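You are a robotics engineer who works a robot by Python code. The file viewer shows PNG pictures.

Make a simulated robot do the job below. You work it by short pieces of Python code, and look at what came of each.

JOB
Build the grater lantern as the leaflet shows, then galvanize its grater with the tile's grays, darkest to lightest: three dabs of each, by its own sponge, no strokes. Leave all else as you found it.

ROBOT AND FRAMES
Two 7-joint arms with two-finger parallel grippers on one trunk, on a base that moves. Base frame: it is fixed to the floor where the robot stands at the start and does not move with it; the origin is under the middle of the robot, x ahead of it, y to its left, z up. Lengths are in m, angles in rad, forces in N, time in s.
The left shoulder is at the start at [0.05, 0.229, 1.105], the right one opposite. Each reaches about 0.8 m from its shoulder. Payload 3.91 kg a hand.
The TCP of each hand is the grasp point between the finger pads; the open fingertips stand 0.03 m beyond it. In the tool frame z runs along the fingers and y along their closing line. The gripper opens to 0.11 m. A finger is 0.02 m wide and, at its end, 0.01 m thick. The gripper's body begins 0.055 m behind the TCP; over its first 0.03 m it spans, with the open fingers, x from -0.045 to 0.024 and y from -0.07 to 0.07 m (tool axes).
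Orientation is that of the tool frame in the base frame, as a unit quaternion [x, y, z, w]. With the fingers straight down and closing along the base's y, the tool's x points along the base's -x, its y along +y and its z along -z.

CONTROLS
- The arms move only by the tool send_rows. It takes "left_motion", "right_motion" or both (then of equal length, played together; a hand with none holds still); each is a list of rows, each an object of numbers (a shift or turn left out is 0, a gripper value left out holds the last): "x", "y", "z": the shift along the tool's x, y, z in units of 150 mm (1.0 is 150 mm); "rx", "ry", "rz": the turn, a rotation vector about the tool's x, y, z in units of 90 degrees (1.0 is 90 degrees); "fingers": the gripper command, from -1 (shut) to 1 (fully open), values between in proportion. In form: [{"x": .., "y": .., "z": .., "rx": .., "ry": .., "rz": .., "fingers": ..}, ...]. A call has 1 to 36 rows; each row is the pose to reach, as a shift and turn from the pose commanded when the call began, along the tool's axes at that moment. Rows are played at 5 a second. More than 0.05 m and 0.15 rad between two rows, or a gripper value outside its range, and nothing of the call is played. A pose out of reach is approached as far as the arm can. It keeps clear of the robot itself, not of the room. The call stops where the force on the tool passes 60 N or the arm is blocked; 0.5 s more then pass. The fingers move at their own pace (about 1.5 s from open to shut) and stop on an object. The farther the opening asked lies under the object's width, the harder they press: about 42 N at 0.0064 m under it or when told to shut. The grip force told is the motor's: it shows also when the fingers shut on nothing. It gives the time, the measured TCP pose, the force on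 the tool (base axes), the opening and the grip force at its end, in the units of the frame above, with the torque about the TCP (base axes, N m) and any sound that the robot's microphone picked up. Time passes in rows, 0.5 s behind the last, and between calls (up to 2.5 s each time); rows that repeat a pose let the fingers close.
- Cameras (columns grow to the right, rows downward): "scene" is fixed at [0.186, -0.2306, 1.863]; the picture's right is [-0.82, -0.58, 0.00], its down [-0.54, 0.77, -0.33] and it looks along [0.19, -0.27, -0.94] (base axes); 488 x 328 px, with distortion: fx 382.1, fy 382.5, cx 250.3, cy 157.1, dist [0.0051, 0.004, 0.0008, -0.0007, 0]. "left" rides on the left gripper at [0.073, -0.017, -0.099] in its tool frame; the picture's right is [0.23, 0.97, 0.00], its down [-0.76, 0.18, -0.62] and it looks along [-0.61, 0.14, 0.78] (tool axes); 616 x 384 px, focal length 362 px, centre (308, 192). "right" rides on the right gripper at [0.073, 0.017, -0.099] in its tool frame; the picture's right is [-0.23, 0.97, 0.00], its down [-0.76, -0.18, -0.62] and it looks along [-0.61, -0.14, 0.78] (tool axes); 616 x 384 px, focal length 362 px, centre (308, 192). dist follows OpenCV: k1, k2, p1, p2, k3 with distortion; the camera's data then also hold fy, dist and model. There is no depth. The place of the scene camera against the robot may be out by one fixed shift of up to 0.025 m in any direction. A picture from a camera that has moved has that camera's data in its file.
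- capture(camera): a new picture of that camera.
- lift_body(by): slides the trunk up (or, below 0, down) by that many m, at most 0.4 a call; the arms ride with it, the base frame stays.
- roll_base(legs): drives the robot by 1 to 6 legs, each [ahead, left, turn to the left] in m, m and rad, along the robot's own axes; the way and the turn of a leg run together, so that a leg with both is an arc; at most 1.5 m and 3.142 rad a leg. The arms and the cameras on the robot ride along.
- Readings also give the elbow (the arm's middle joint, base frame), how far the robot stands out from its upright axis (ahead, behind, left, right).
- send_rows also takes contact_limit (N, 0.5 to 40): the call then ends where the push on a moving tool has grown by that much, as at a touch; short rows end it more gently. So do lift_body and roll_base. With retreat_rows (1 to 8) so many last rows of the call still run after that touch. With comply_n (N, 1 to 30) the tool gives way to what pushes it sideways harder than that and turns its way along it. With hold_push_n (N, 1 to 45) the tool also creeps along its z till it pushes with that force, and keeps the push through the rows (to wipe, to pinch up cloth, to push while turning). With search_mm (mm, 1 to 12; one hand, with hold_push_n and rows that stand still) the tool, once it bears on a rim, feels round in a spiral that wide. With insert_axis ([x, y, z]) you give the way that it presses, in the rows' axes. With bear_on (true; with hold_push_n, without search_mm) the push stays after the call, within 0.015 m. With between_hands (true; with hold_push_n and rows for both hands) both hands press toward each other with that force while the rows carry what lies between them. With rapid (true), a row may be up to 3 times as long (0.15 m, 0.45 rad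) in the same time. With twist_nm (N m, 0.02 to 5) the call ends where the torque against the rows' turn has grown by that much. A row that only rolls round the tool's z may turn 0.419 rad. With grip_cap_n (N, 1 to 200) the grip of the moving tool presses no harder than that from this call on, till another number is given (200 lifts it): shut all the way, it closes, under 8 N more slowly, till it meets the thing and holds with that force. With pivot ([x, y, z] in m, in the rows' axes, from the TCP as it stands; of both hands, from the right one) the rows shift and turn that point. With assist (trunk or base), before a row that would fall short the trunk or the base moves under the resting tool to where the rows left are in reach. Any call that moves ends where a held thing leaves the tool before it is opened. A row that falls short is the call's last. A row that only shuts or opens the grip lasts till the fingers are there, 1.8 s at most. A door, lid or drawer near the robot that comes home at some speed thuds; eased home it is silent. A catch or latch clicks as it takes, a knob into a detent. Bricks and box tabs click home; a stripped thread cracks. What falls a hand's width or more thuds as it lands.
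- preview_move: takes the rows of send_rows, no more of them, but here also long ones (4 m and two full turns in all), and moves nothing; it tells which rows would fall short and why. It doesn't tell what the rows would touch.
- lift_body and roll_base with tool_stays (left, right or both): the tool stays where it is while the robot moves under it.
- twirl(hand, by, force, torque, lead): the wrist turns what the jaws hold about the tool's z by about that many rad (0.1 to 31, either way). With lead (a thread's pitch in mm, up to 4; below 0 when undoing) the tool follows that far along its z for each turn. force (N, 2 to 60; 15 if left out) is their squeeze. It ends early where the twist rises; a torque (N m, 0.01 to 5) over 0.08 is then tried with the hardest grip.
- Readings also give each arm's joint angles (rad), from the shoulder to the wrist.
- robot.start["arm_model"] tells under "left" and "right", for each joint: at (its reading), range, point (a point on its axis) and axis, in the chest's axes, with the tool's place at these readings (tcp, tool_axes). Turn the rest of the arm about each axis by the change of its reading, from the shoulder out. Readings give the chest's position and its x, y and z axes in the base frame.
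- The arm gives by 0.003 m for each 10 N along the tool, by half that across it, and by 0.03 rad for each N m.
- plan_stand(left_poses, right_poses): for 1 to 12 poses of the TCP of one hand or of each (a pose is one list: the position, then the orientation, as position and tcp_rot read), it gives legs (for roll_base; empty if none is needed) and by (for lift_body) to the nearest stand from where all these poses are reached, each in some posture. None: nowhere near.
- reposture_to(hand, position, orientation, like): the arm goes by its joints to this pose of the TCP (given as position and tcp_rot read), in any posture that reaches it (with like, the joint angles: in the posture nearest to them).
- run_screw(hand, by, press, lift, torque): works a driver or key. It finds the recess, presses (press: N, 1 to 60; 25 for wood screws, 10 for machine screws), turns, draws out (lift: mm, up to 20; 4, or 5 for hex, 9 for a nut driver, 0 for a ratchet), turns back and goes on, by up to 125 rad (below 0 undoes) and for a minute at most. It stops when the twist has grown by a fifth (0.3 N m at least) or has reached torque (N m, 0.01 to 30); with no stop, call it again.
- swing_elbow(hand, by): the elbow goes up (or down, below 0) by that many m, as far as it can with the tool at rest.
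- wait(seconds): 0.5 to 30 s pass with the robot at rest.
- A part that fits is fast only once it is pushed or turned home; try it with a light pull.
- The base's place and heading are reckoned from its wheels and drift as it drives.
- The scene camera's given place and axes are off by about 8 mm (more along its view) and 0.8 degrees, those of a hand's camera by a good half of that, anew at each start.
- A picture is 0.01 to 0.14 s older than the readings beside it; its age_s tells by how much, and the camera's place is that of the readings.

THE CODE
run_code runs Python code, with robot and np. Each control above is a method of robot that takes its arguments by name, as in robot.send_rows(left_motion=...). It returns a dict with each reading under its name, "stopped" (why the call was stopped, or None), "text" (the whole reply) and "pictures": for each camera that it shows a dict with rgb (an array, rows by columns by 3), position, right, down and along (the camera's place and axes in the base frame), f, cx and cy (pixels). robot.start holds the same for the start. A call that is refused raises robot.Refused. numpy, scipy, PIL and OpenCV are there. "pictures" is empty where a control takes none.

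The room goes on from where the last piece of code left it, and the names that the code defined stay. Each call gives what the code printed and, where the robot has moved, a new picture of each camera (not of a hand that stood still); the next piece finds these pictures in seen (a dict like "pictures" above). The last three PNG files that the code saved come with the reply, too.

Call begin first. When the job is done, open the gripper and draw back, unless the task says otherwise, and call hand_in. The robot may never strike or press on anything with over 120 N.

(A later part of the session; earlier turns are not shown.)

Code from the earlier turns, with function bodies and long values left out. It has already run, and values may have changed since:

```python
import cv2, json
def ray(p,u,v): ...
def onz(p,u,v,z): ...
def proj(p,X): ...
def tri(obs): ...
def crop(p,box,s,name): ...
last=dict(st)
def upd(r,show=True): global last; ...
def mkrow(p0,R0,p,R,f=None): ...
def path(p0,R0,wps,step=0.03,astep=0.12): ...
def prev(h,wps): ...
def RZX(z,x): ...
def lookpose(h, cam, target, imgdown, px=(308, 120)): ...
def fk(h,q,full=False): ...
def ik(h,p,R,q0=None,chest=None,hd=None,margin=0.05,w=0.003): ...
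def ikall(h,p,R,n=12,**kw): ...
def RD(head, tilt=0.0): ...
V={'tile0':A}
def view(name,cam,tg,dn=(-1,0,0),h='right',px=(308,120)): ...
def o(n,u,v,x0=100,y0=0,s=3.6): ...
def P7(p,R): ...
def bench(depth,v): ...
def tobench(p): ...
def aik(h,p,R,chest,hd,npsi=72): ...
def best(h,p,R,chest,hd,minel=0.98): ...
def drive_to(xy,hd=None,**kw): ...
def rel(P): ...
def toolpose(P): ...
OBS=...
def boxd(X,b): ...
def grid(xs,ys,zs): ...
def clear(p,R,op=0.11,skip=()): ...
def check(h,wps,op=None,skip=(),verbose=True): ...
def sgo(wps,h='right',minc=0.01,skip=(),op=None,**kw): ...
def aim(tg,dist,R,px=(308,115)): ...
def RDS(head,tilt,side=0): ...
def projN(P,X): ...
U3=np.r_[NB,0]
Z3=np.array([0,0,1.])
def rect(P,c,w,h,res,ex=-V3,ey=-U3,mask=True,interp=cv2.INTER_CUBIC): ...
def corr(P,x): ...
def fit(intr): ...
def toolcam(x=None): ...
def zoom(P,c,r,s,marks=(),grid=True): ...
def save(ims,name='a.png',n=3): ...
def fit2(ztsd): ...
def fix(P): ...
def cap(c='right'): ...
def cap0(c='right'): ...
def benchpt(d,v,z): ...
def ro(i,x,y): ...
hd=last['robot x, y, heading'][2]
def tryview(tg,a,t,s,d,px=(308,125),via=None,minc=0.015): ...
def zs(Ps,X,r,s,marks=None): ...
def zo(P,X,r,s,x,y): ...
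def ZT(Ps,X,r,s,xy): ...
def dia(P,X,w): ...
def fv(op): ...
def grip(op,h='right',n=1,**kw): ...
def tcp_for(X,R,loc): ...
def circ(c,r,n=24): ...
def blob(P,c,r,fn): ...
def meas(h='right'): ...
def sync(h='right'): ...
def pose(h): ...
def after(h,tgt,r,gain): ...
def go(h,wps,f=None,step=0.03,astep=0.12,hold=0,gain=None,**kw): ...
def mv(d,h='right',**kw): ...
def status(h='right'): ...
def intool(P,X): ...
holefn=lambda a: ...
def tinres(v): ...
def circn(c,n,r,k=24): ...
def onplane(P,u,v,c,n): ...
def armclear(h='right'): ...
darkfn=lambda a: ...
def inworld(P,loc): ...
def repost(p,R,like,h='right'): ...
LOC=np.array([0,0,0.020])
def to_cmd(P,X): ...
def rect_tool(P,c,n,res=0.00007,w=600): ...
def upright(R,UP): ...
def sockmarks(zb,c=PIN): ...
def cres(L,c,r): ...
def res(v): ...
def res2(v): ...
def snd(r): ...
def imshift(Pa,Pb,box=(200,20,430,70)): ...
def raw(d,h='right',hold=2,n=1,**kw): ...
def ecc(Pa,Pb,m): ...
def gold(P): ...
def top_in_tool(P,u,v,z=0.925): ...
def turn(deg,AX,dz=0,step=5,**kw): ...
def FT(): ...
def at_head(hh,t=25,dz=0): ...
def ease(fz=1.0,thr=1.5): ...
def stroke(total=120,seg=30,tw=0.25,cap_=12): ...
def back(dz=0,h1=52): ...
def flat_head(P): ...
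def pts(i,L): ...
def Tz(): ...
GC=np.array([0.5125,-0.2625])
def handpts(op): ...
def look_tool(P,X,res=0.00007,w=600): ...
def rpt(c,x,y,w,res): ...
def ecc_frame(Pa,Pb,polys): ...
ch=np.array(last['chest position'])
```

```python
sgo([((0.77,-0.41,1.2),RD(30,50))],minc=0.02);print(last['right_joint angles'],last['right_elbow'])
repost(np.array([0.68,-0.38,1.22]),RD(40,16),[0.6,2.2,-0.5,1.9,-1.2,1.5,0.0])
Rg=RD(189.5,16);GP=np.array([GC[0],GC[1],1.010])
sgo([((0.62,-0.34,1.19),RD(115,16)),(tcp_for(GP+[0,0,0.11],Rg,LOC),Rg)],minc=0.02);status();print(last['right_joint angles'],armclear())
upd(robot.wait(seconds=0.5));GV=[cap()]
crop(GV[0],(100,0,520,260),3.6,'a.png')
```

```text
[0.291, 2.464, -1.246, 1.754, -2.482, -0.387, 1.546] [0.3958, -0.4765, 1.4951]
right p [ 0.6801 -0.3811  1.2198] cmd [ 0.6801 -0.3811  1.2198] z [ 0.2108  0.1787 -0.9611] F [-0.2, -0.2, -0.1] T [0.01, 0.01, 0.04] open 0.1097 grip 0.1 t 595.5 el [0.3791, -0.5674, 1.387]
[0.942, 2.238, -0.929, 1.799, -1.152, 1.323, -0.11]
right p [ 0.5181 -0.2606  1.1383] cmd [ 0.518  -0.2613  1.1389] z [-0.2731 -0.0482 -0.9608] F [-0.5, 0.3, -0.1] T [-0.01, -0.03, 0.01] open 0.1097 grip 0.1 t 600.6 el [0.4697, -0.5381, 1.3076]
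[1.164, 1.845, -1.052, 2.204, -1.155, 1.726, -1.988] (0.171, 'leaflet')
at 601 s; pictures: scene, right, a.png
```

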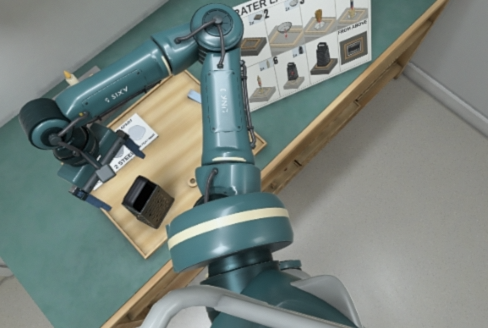

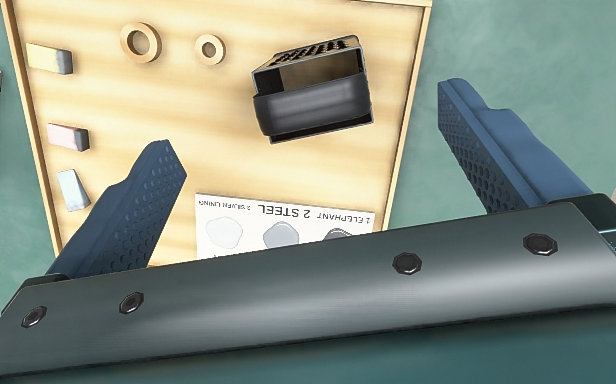

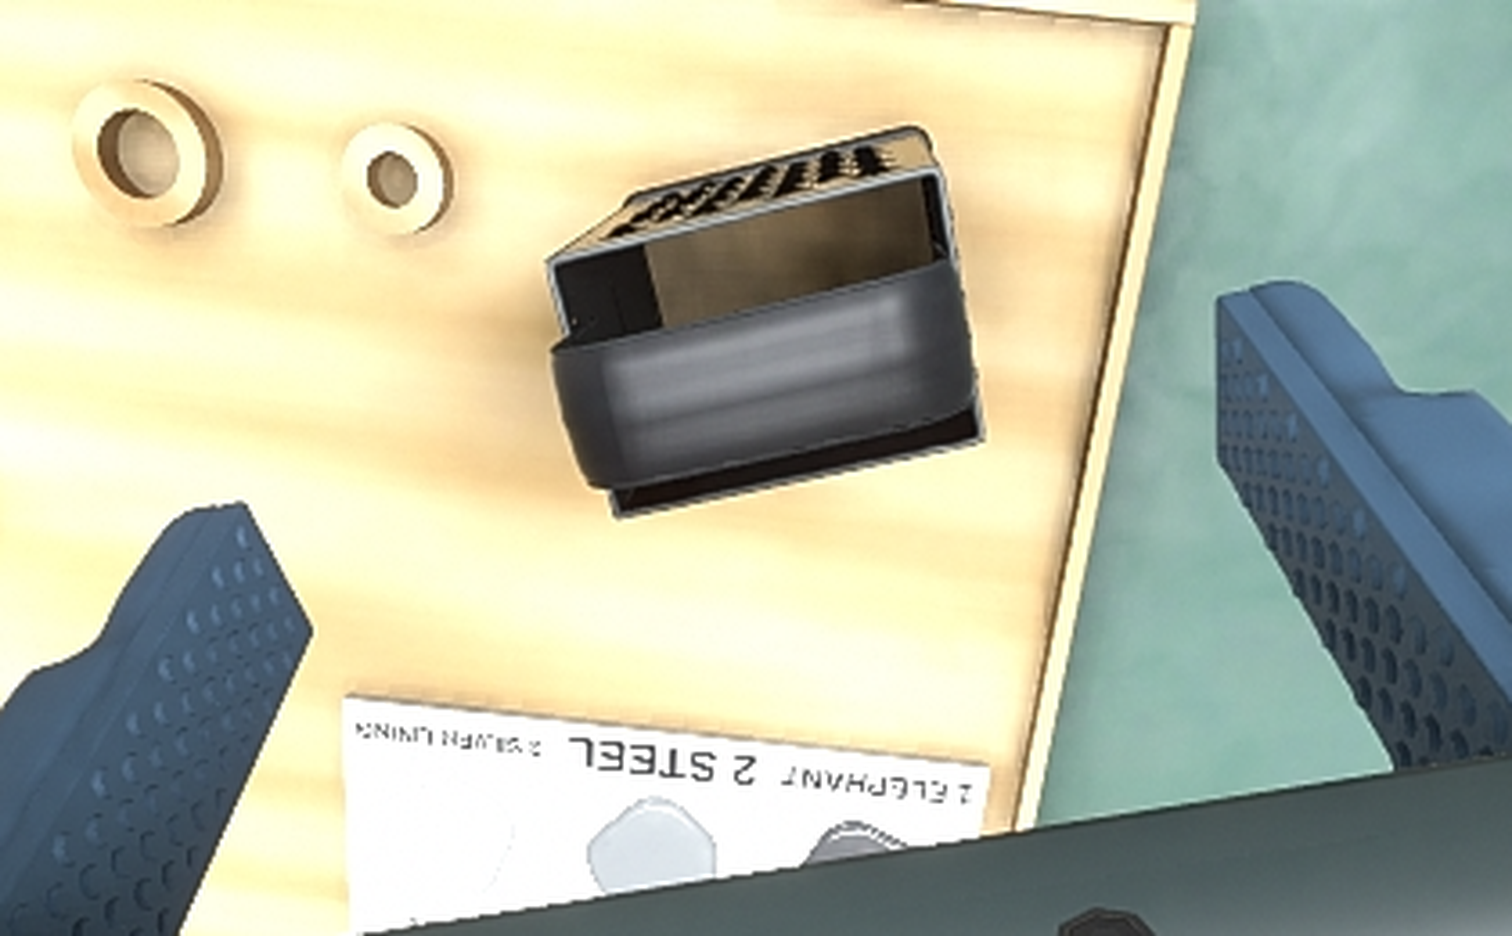

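```python
V['gv0']=GV[0]
C4=np.array([onz(*o('gv0',u,v),0.997) for u,v in [(544,260),(942,167),(987,442),(615,519)]]);print(C4,C4.mean(0))
print(np.linalg.norm(C4[1]-C4[0]),np.linalg.norm(C4[2]-C4[1]),[np.degrees(np.arctan2(*(a)[[1,0]])) for a in (C4[1]-C4[0],C4[2]-C4[3],C4[2]-C4[1],C4[3]-C4[0])])
GV.append(tryview((GC[0],GC[1],0.99),189.5,60,0,0.26,minc=0.02));print(armclear())
crop(GV[1],(100,0,520,260),3.6,'a.png')
```

```text
[[ 0.4925 -0.3059  0.997 ]
 [ 0.4795 -0.2303  0.997 ]
 [ 0.5306 -0.221   0.997 ]
 [ 0.5439 -0.2967  0.997 ]] [ 0.5116 -0.2635  0.997 ]
0.07674987482418422 0.05185138876411256 [np.float64(99.71075983910733), np.float64(99.97999235395322), np.float64(10.264579870617048), np.float64(10.136812670744902)]
[ 0.5992 -0.2371  1.0953] [0.5576, -0.3991, 1.3061] [2.016, 1.258, -2.466, 1.297, -0.667, 2.016, -2.466]
(0.191, 'handle')
at 604 s; pictures: scene, right, a.png
```

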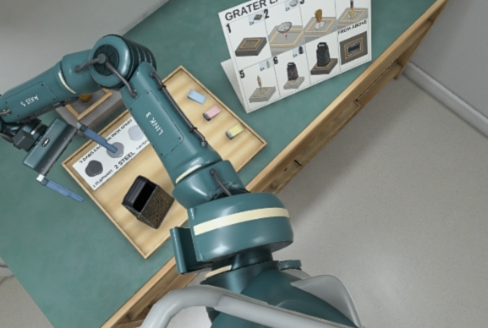

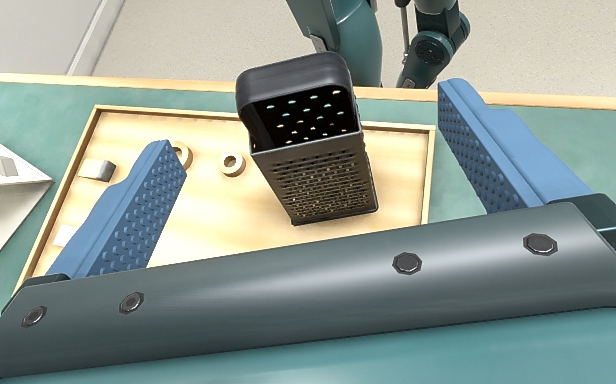

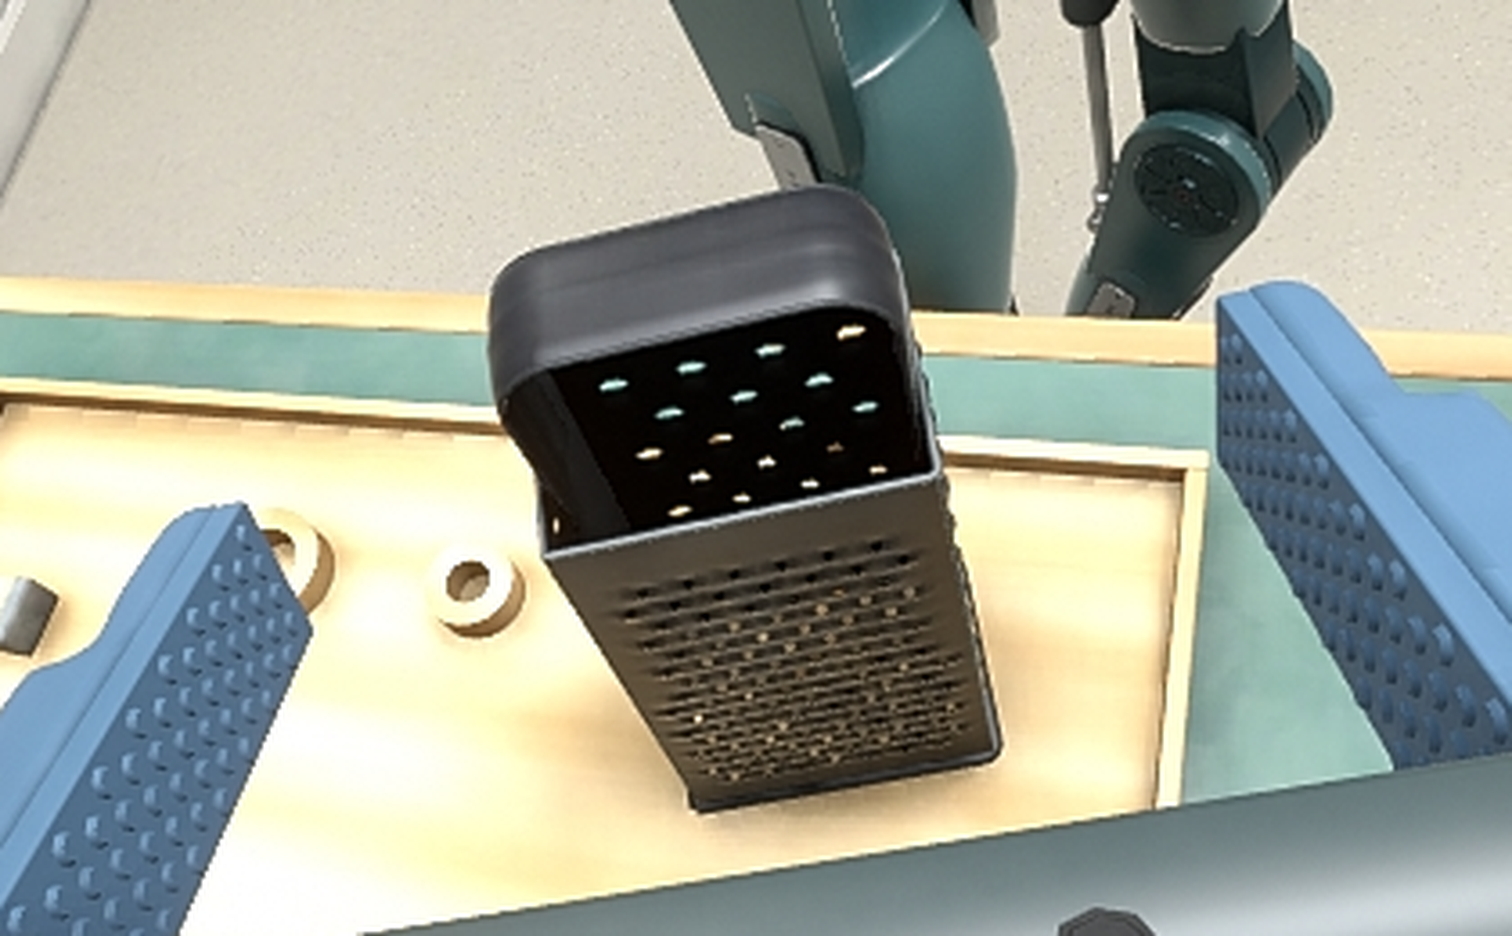

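```python
V['gv1']=GV[1]
print(tri([o('gv1',543,556),o('gv0',615,519)]),tri([o('gv1',944,477),o('gv0',987,442)]))
GC=np.array([0.5116,-0.2635]);gn=np.array([np.cos(np.radians(10)),np.sin(np.radians(10)),0]);gl=np.array([-gn[1],gn[0],0])
for uv in [(690,327),(540,365),(497,410),(850,298),(900,330),(538,480)]:
    X=onplane(*o('gv1',*uv),np.r_[GC,0]+0.0125*gn,gn);print(uv,(X-np.r_[GC,0])@gl,X[2])
for uv in [(690,810),(1003,757)]:
    X=onz(*o('gv1',*uv),0.848);print((X-np.r_[GC,0])@gl,(X-np.r_[GC,0])@gn)
for uv in [(628,193),(925,125)]:
    X=onz(*o('gv0',*uv),0.85);print((X-np.r_[GC,0])@gl,(X-np.r_[GC,0])@gn)
Rg=RD(190,16);GP=np.array([GC[0],GC[1],1.010])
sgo([(tcp_for(GP+[0,0,0.09],Rg,LOC),Rg)],minc=0.02);status();print(last['right_joint angles'],armclear())
```

```text
(array([ 0.5426, -0.2956,  1.0014]), [0.0004, 0.0004]) (array([ 0.5298, -0.2212,  1.0003]), [0.0001, 0.0001])
(690, 327) 0.002727708048324824 1.0409008917237335
(540, 365) -0.022535150204700906 1.0400393743839178
(497, 410) -0.03341664511860483 1.0309798039007467
(850, 298) 0.028242390249038126 1.0390429817825437
(900, 330) 0.03521418265557936 1.0281264879233045
(538, 480) -0.034533741353607 1.007606100150503
-0.04610249909945291 0.03042957606887171
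0.04577857038797827 0.031223611260157907
-0.042616636993620095 -0.034437470839451326
0.045082777211664045 -0.033219799167501535
right p [ 0.5167 -0.2618  1.1194] cmd [ 0.5169 -0.2623  1.1193] z [-0.2708 -0.0497 -0.9613] F [-0.1, 0.4, -0.3] T [-0.04, -0.01, 0.0] open 0.1097 grip 0.1 t 606.2 el [0.4767, -0.5275, 1.2326]
[2.115, 1.836, -1.916, 2.22, -1.304, 1.908, -1.927] (0.113, 'leaflet')
at 606 s; pictures: scene, right
```

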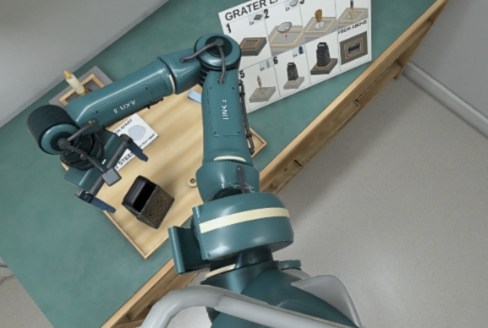

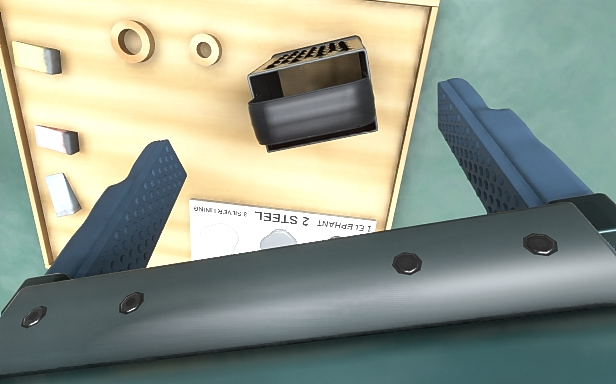

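```python
upd(robot.swing_elbow(hand='right',by=0.12));print(last['right_joint angles'],last['right_elbow'])
grip(0.095)
GP=np.array([GC[0],GC[1],1.015]);pg=tcp_for(GP,Rg,LOC)
go('right',[(pg+[0,0,0.04],Rg)],step=0.015);go('right',[(pg,Rg)],step=0.005,contact_limit=3);status();print(last['right_joint angles'])
P=cap();im,c_,UP,ex,ey=look_tool(P,np.r_[GC,0.999],0.00012,900);cv2.rectangle(im,(450-315,450-213),(450+315,450+213),(255,0,255),1);save([im])
```

```text
[0.756, 1.941, -0.822, 2.22, -1.127, 1.52, -2.072] [0.4623, -0.5291, 1.3531]
open 0.0946 grip 0.0
right p [ 0.5177 -0.2627  1.033 ] cmd [ 0.517  -0.2625  1.0342] z [-0.2716 -0.0488 -0.9612] F [0.8, -0.5, -0.7] T [0.03, -0.03, -0.03] open 0.0946 grip 0.1 t 613.2 el [0.481, -0.5174, 1.3381]
[0.648, 1.859, -1.009, 2.208, -1.318, 1.288, -2.075]
at [-0.0035  0.0014  0.0347] ex [ 0.0003  1.     -0.0011] ey [-0.9613  0.     -0.2755]
at 613 s; pictures: scene, right, a.png
```

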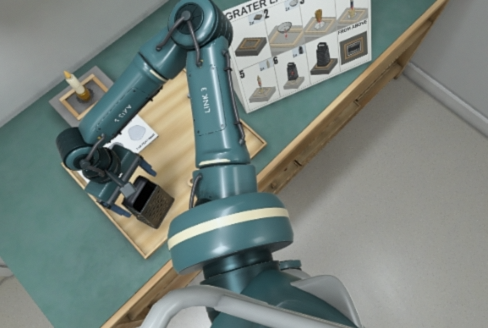

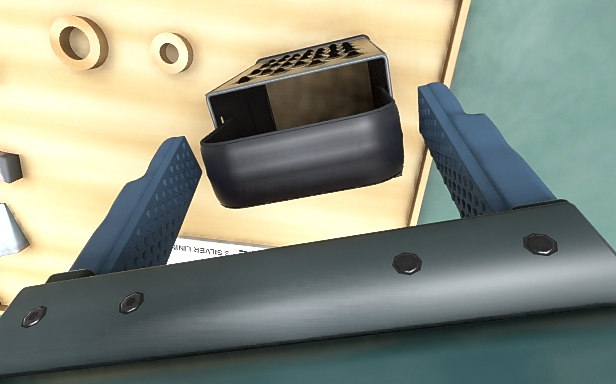

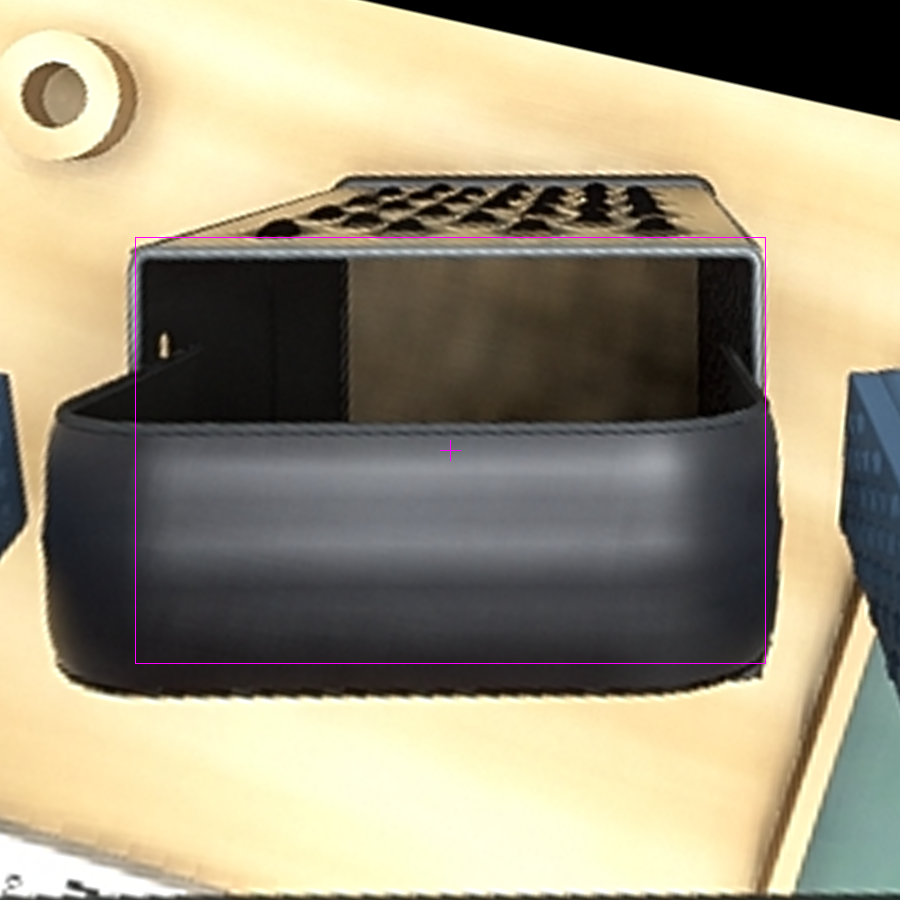

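```python
mv(pose('right')[1].apply([0,0.0009,0]),hold=1);P0=cap()
grip(0,grip_cap_n=32);P1=cap();status();UP=P1['tR'].inv().apply(Z3)
for k in list(OBS):
    if k.startswith('grater') or k=='handle': OBS.pop(k)
mv((0,0,0.02),step=0.004);upd(robot.wait(seconds=1.0));P2=cap();FT();status()
GT=intool(P1,np.r_[GC,0.999]);GT[1]=0;print(GT)
save([zoom(P,(300,75),100,3)[150:450] for P in (P0,P1,P2)],n=1)
save([zoom(P,(305,50),75,8)[330:900] for P in (P1,P2)],'b.png',n=1)
```

```text
open 0.0734 grip 28.6
right p [ 0.5166 -0.2604  1.0336] cmd [ 0.5169 -0.2617  1.0342] z [-0.272  -0.0494 -0.961 ] F [0.1, -0.5, 0.2] T [0.02, 0.01, -0.01] open 0.0734 grip 28.6 t 614.8 el [0.4869, -0.5158, 1.3353]
F [0.04, -0.06, -0.83] T [-0.02, 0.02, -0.01] z 1.0531
right p [ 0.5163 -0.2616  1.0531] cmd [ 0.5169 -0.2617  1.0542] z [-0.2724 -0.0489 -0.9609] F [-0.3, 0.3, -1.7] T [-0.02, 0.02, -0.01] open 0.0734 grip 28.2 t 617.4 el [0.4783, -0.5181, 1.3427]
[-0.0051  0.      0.0342]
at 617 s; pictures: scene, right, a.png, b.png
```

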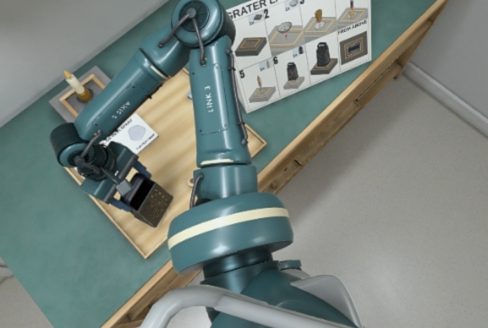

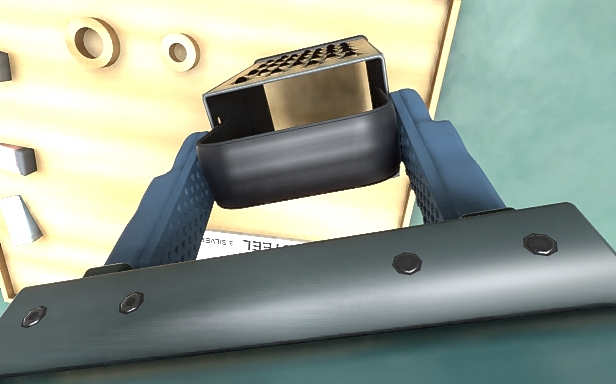

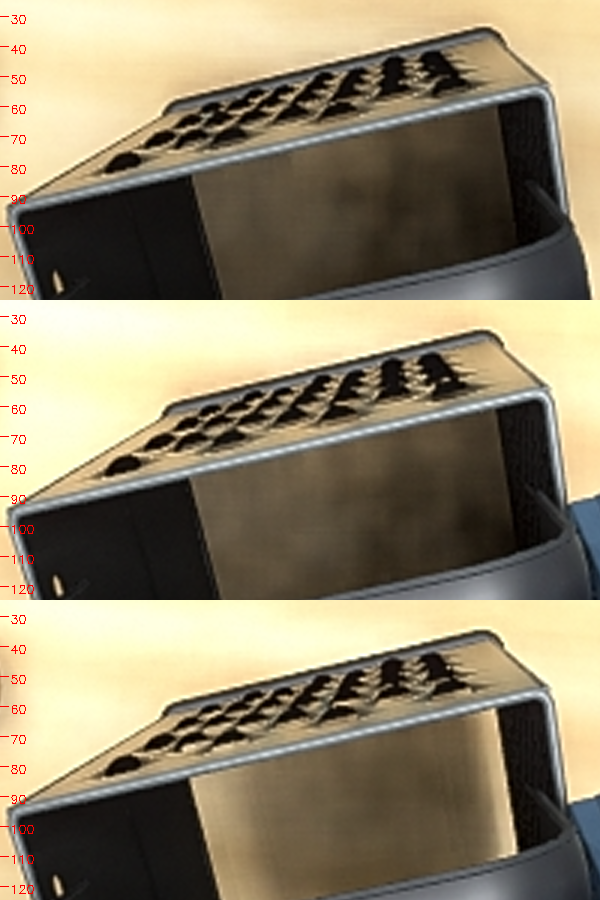

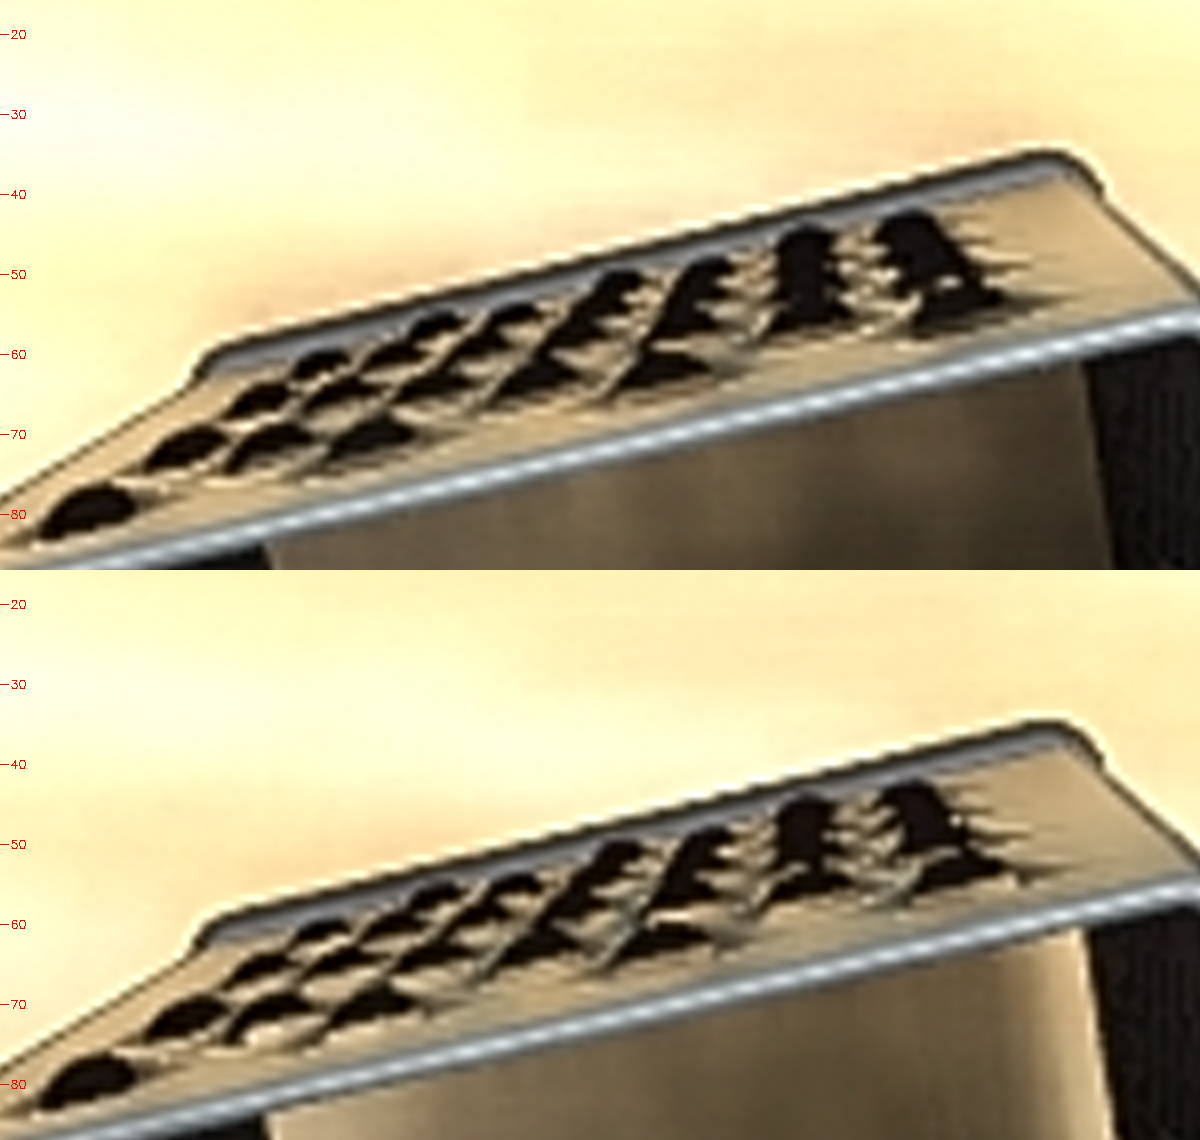

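```python
FOOT=GT-0.152*UP
Rp=upright(RD(-8,16),UP);CX=np.array([0.8722,-0.3853])
def Rh(hh): return upright(RD(hh,16),UP)
def fp(x,y,z,hh): return tcp_for((x,y,z),Rh(hh),FOOT),Rh(hh)
W1=[fp(0.53,-0.27,0.93,190),fp(0.62,-0.32,1.0,135),fp(0.68,-0.35,1.03,80)]
W2=[fp(0.74,-0.37,1.045,30),fp(0.79,-0.375,1.045,-8),fp(CX[0],CX[1],1.045,-8)]
sgo(W1,minc=0.02,step=0.02,astep=0.09);print(last['right_joint angles'],last['right_elbow'])
sgo(W2,minc=0.02,step=0.02,astep=0.09);upd(robot.wait(seconds=0.5));status();print(last['right_joint angles'],last['chest position'])
P=cap();save([zoom(Q,(305,50),75,8)[330:900] for Q in (P2,P)],'b.png',n=1)
```

```text
[0.641, 2.264, -0.855, 1.689, -0.813, 1.267, -0.941] [0.4045, -0.5343, 1.4292]
STOPPED: stopped in row 19 (right hand): the force on the tool passed its limit at 72 N (the readings are from after the stop); the commanded pose is now the measured one
right p [ 0.7668 -0.3741  1.2377] cmd [ 0.7663 -0.3738  1.2384] z [ 0.3838 -0.0724 -0.9206] F [3.7, -0.5, 9.0] T [0.21, -0.01, -0.06] open 0.0734 grip 27.7 t 627.6 el [0.4195, -0.4295, 1.51]
[0.098, 2.485, -0.763, 1.599, -0.822, 0.848, 0.433] [0.0546, -0.1991, 1.2717]
at 628 s; hardest force stop 72 N; pictures: scene, right, b.png
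```

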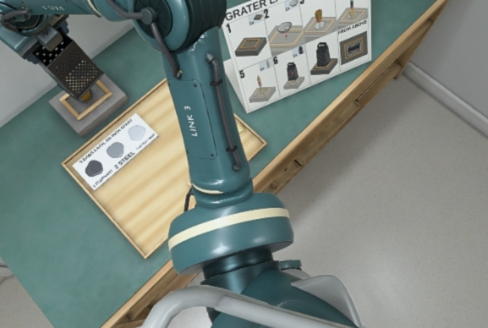

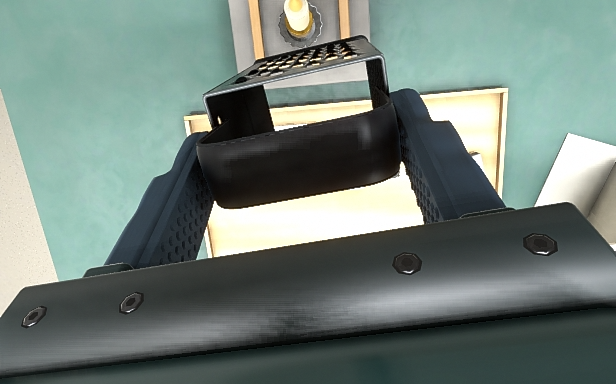

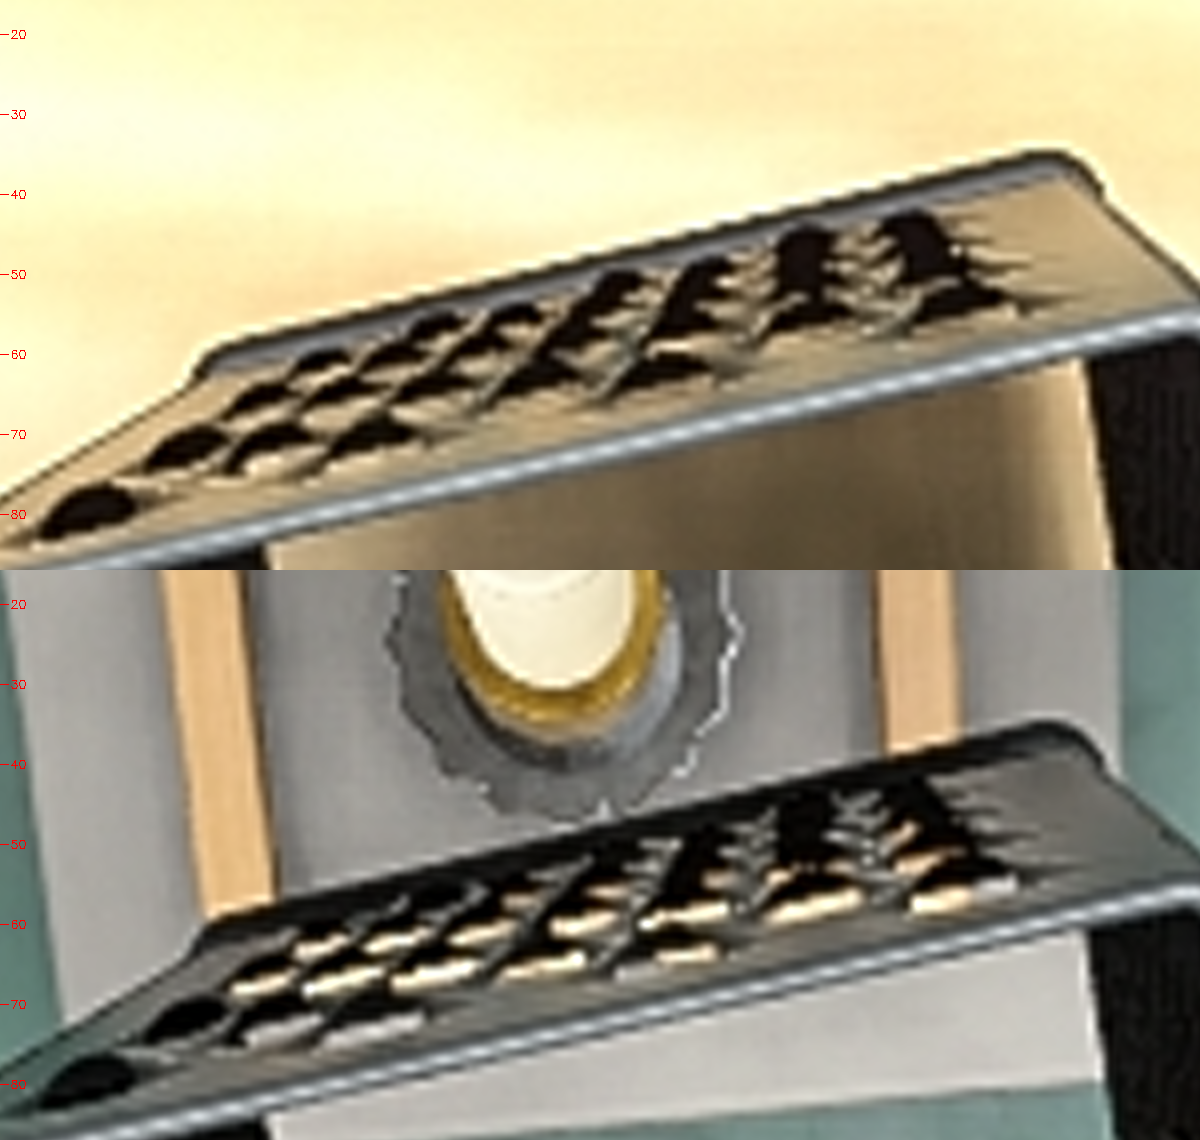

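```python
upd(robot.wait(seconds=0.5));print(last['right_mean force'],last['right_torque'],last['right_position'])
sync('left');status('left');print(last['left_joint angles'])
ch=np.array(last['chest position'])
for cam in [(0.35,0.15,1.3),(0.42,0.1,1.25),(0.3,0.05,1.3)]:
  for dn in [(0,0,1),(0,0,-1),(0.6,0.8,0),(-0.6,-0.8,0)]:
    p,R=lookpose('left',cam,(0.82,-0.38,1.3),dn);Qs,Es,ms=aik('left',p,R,ch,hd)
    if len(ms):
        i=np.argmin(np.abs(Qs-last['left_joint angles']).sum(1)-3*ms);print(cam,dn,p,Qs[i],Es[i],round(ms[i],2))
```

```text
[3.36, -2.15, 8.65] [0.2, -0.01, -0.06] [0.7666, -0.3725, 1.2384]
left p [0.3633 0.1233 1.2954] cmd [0.3633 0.1233 1.2954] z [-0.0018 -0.0009 -1.    ] F [0.2, 0.6, 0.6] T [0.02, 0.01, -0.02] open 0.11 grip 0.0 t 628.1 el [0.0914, 0.1996, 1.3895]
[1.95, 0.042, -1.389, 1.213, -1.271, 1.876, -1.89]
(0.35, 0.15, 1.3) (0, 0, 1) [0.4297 0.0585 1.323 ] [ 1.7586  0.282  -1.3828  1.4682 -0.8041  0.8924  2.2427] [0.0368 0.2572 1.332 ] 0.68
(0.35, 0.15, 1.3) (0, 0, -1) [0.4313 0.0599 1.277 ] [ 0.9848  0.2061 -1.0386  1.5254 -0.2281  0.6548 -1.9198] [0.0309 0.2161 1.1104] 0.61
(0.35, 0.15, 1.3) (0.6, 0.8, 0) [0.4477 0.0745 1.301 ] [ 1.1927 -0.2523 -0.3949  0.8842 -1.1987  1.6848 -2.883 ] [0.1481 0.1525 1.1787] 0.12
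(0.35, 0.15, 1.3) (-0.6, -0.8, 0) [0.4133 0.044  1.299 ] [ 1.4859  0.4508 -1.3918  2.0301  0.4663 -0.3415 -0.7246] [-0.0088  0.28    1.2509] 0.48
(0.42, 0.1, 1.25) (0, 0, 1) [0.4954 0.0078 1.2826] [ 2.1941 -0.0745 -2.1953  1.2941 -2.5326 -0.7175 -1.8625] [0.0955 0.1594 1.442 ] 0.33
(0.42, 0.1, 1.25) (0, 0, -1) [0.4994 0.0064 1.2367] [ 0.9625 -0.0808 -1.1088  1.1729 -0.1197  0.7917 -2.1686] [0.0988 0.1577 1.1033] 0.32
(0.42, 0.1, 1.25) (-0.6, -0.8, 0) [ 0.4798 -0.0077  1.2582] [ 1.3059  0.174  -1.3988  1.8071  0.0782 -0.3054 -0.5516] [0.0638 0.2379 1.1942] 0.58
(0.3, 0.05, 1.3) (0, 0, 1) [ 0.3928 -0.0281  1.323 ] [ 2.5952  0.1325 -2.1916  1.8663 -2.2897 -0.4093 -1.8698] [-0.0081  0.1315  1.53  ] 0.37
(0.3, 0.05, 1.3) (0, 0, -1) [ 0.3942 -0.0265  1.277 ] [ 0.7889  0.1904 -1.0518  1.927  -0.6441  0.2166 -1.7339] [0.0125 0.1848 1.0619] 0.59
(0.3, 0.05, 1.3) (0.6, 0.8, 0) [ 0.4082 -0.0096  1.301 ] [ 1.0176 -0.0376 -0.7192  1.5346 -1.1348  1.1782 -2.613 ] [0.093  0.1795 1.122 ] 0.36
(0.3, 0.05, 1.3) (-0.6, -0.8, 0) [ 0.3788 -0.045   1.299 ] [ 1.4563  0.2356 -1.3827  2.2883  0.1641 -0.9433 -0.4682] [0.0524 0.2541 1.2404] 0.22
at 628 s; pictures: scene
```

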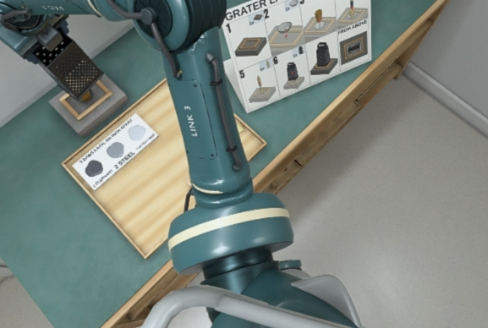

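```python
p,R=lookpose('left',(0.33,0.15,1.33),(0.82,-0.38,1.33),(0,0,-1))
ok,c=check('left',[(p,R)])
if ok:
    go('left',[(p,R)],astep=0.1,contact_limit=10);status('left');print(last['right_wrist_force'],last['right_position'],last['chest position'])
    PL=cap('left');crop(PL,(0,0,616,280),2.6,'a.png')
```

```text
clear 0.341 bench | every row is in reach 
left p [0.412  0.0634 1.3071] cmd [0.4128 0.0622 1.307 ] z [ 0.6033 -0.6512  0.4604] F [0.4, -0.2, -0.1] T [-0.01, -0.01, 0.0] open 0.11 grip 0.1 t 633.2 el [0.0246, 0.2049, 1.0896]
[3.3, -2.4, 8.9] [0.7665, -0.3725, 1.2384] [0.0545, -0.199, 1.2713]
at 633 s; pictures: scene, left, a.png
```

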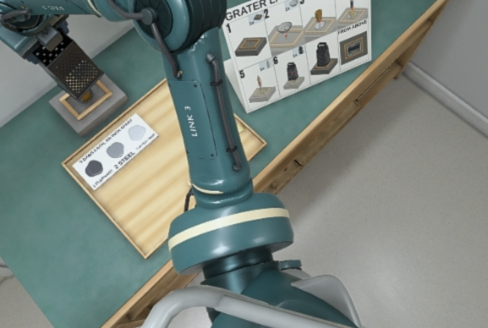

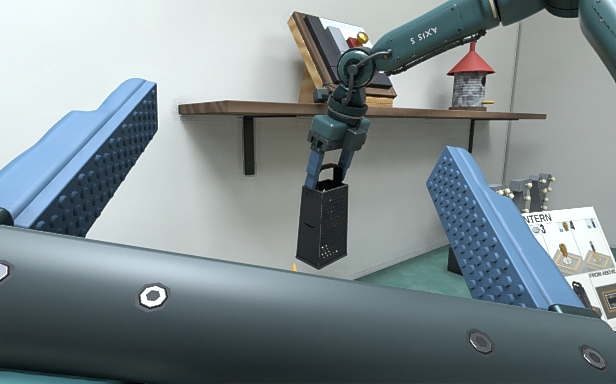

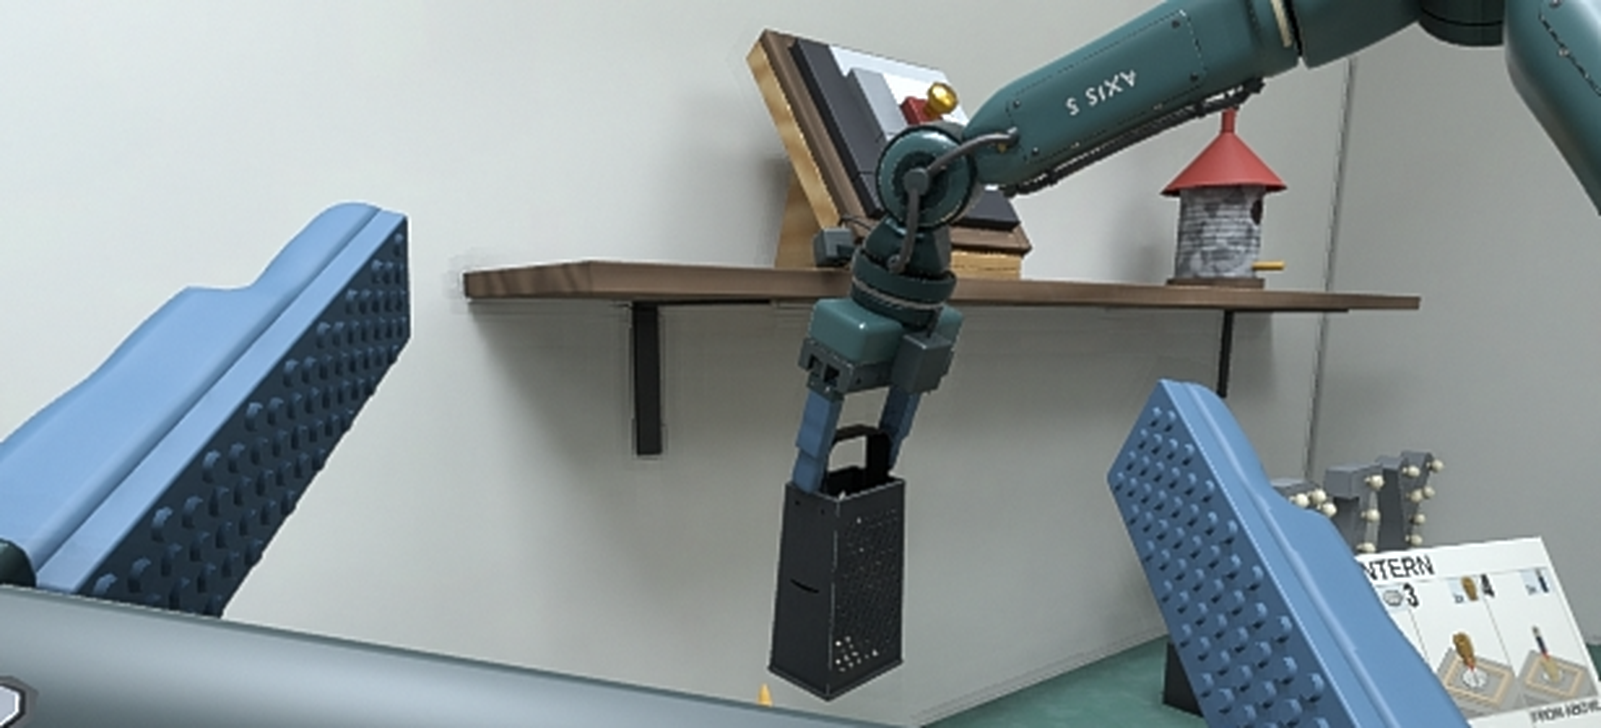

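```python
sync()
check('right',[(pose('right')[0]+[0,0,0.012],None),(pose('right')[0]+[0,0,0.012]-0.08*U3,None)])
mv((0,0,0.012),step=0.003,hold=2);FT()
if np.linalg.norm(last['right_mean force'])<4:
    mv(-0.07*U3,step=0.005,contact_limit=6,hold=2);FT()
status();print(last['right_joint angles'])
PL2=cap('left');crop(PL2,(150,0,570,280),3.8,'a.png')
```

```text
clear 0.219 candle2 | every row is in reach 
resync [-0.0016  0.0015 -0.0072] [-0.0053 -0.0134 -0.0083]
F [-0.1, -0.09, -1.02] T [-0.01, 0.0, 0.01] z 1.2425
F [0.55, 0.35, -0.66] T [-0.02, 0.05, 0.0] z 1.2444
right p [ 0.6963 -0.361   1.2444] cmd [ 0.6959 -0.3614  1.2425] z [ 0.371  -0.0769 -0.9254] F [0.5, 0.0, -1.7] T [-0.02, 0.05, 0.0] open 0.0734 grip 27.9 t 638.9 el [0.387, -0.5238, 1.4525]
[0.579, 2.349, -0.703, 1.883, -1.279, 1.189, 0.773]
at 639 s; pictures: scene, right, a.png
```

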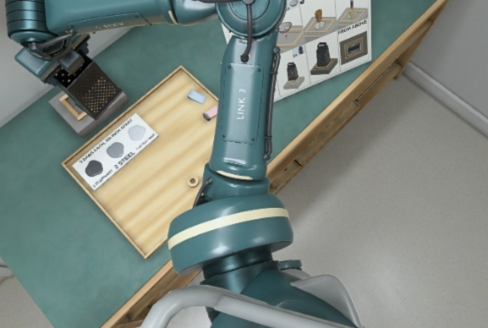

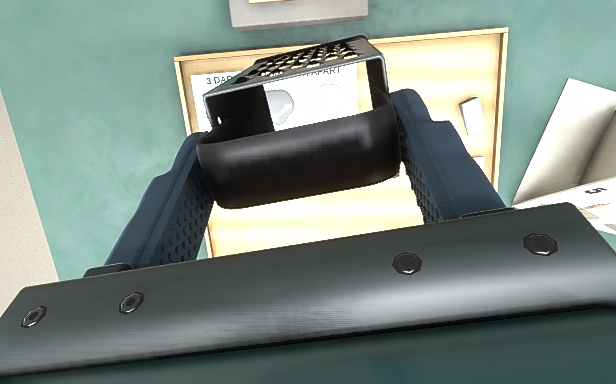

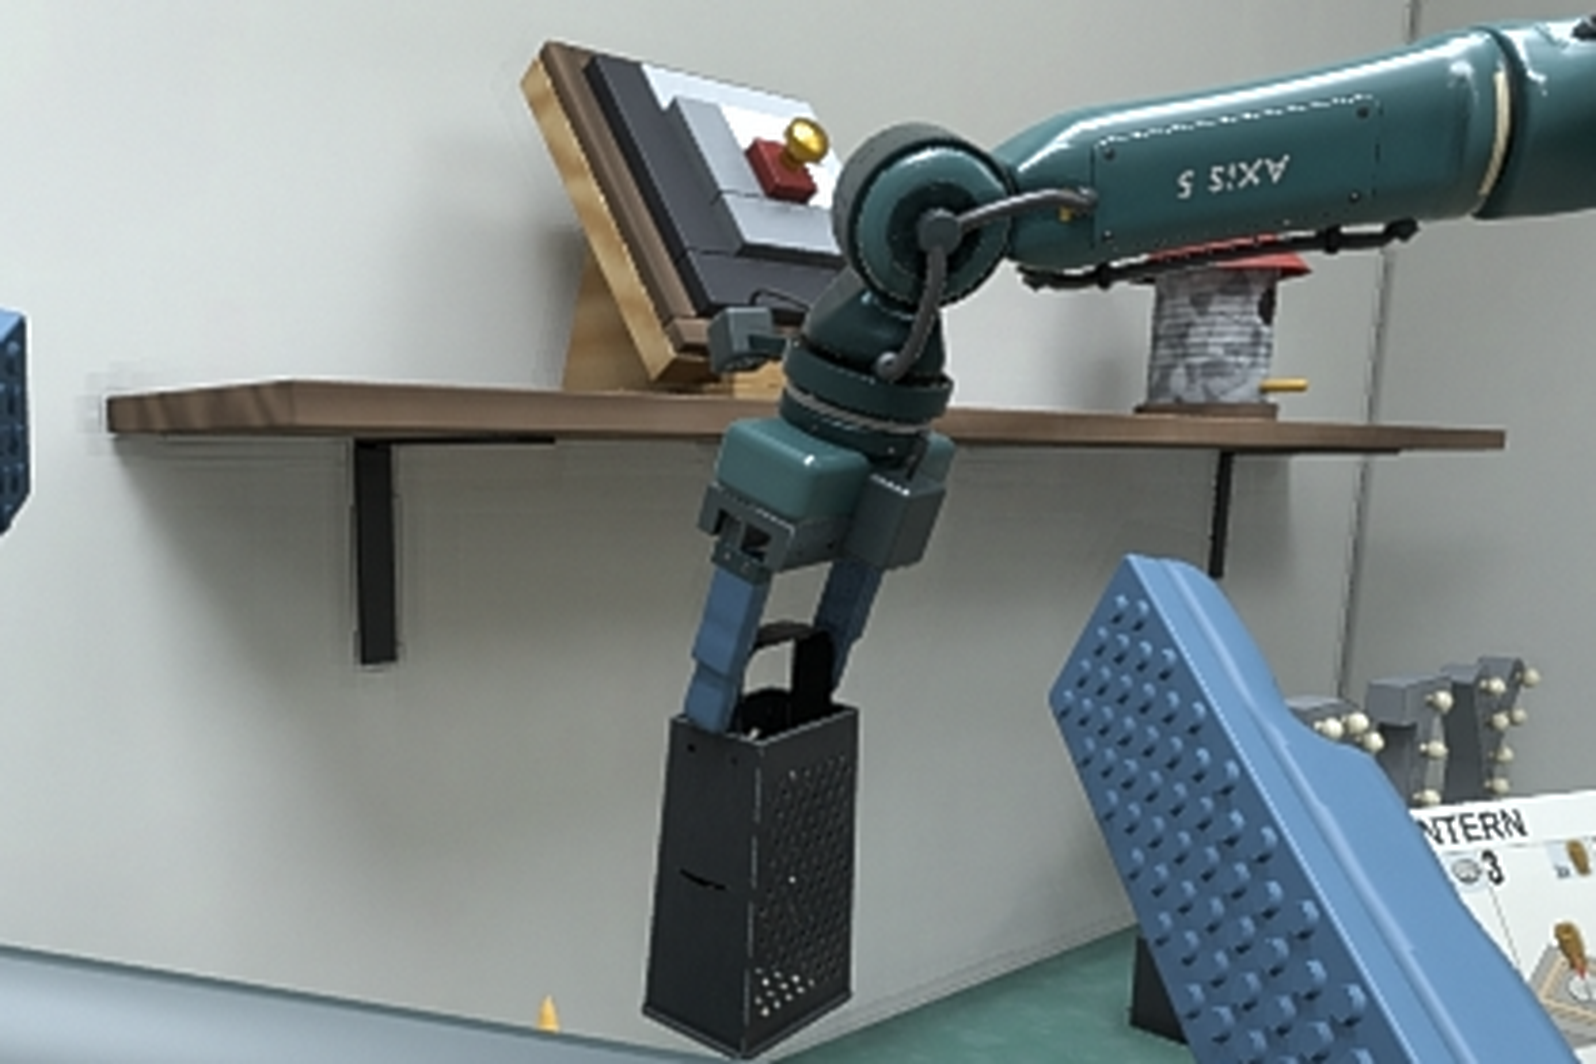

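```python
p,R=pose('right');sgo([(p+[0,0,-0.06]-0.03*U3,Rp)],minc=0.02,step=0.015);status()
LV=[cap('left')]
for cam,tg_ in [((0.50,0.22,1.18),(0.85,-0.35,1.3)),((0.30,0.02,1.42),(0.85,-0.38,1.36))]:
    p,R=lookpose('left',cam,tg_,(0,0,-1));print(p,tobench(p))
    ok,c=check('left',[(p,R)])
    if ok:
        go('left',[(p,R)],astep=0.1,step=0.02);upd(robot.wait(seconds=0.5));LV.append(cap('left'));status('left')
for i,P in enumerate(LV): crop(P,(0,0,616,280),2.6,'abc'[i]+'.png')
```

```text
right p [ 0.6669 -0.3568  1.183 ] cmd [ 0.6663 -0.3566  1.1825] z [ 0.2718 -0.0378 -0.9616] F [-0.1, 0.1, -0.8] T [-0.01, 0.01, -0.03] open 0.0734 grip 28.1 t 640.4 el [0.3864, -0.5281, 1.4457]
[0.5655 0.1153 1.1788] [0.1321 0.2046]
clear 0.148 bench | left hand would fall short: row 5, 6 (row 5: joint 2 at its end (1 is at the shoulder); short by 0.018 m and 0.017 rad; no clear posture reaches the last pose from here; it does with the base 0.1 m ahead and 0.0 to the left and the trunk moved by -0.15; with assist the robot looks for a place from which the rows are in reach) 
[ 0.3967 -0.049   1.3864] [-0.0081  0.0152]
clear 0.352 bench | every row is in reach 
left p [ 0.3948 -0.0471  1.3865] cmd [ 0.3962 -0.0485  1.3864] z [ 0.744  -0.546   0.3851] F [-0.1, 0.0, 0.5] T [0.01, -0.01, 0.01] open 0.11 grip 0.1 t 643.3 el [0.0492, 0.2585, 1.229]
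at 643 s; pictures: scene, right, left, a.png, b.png
```

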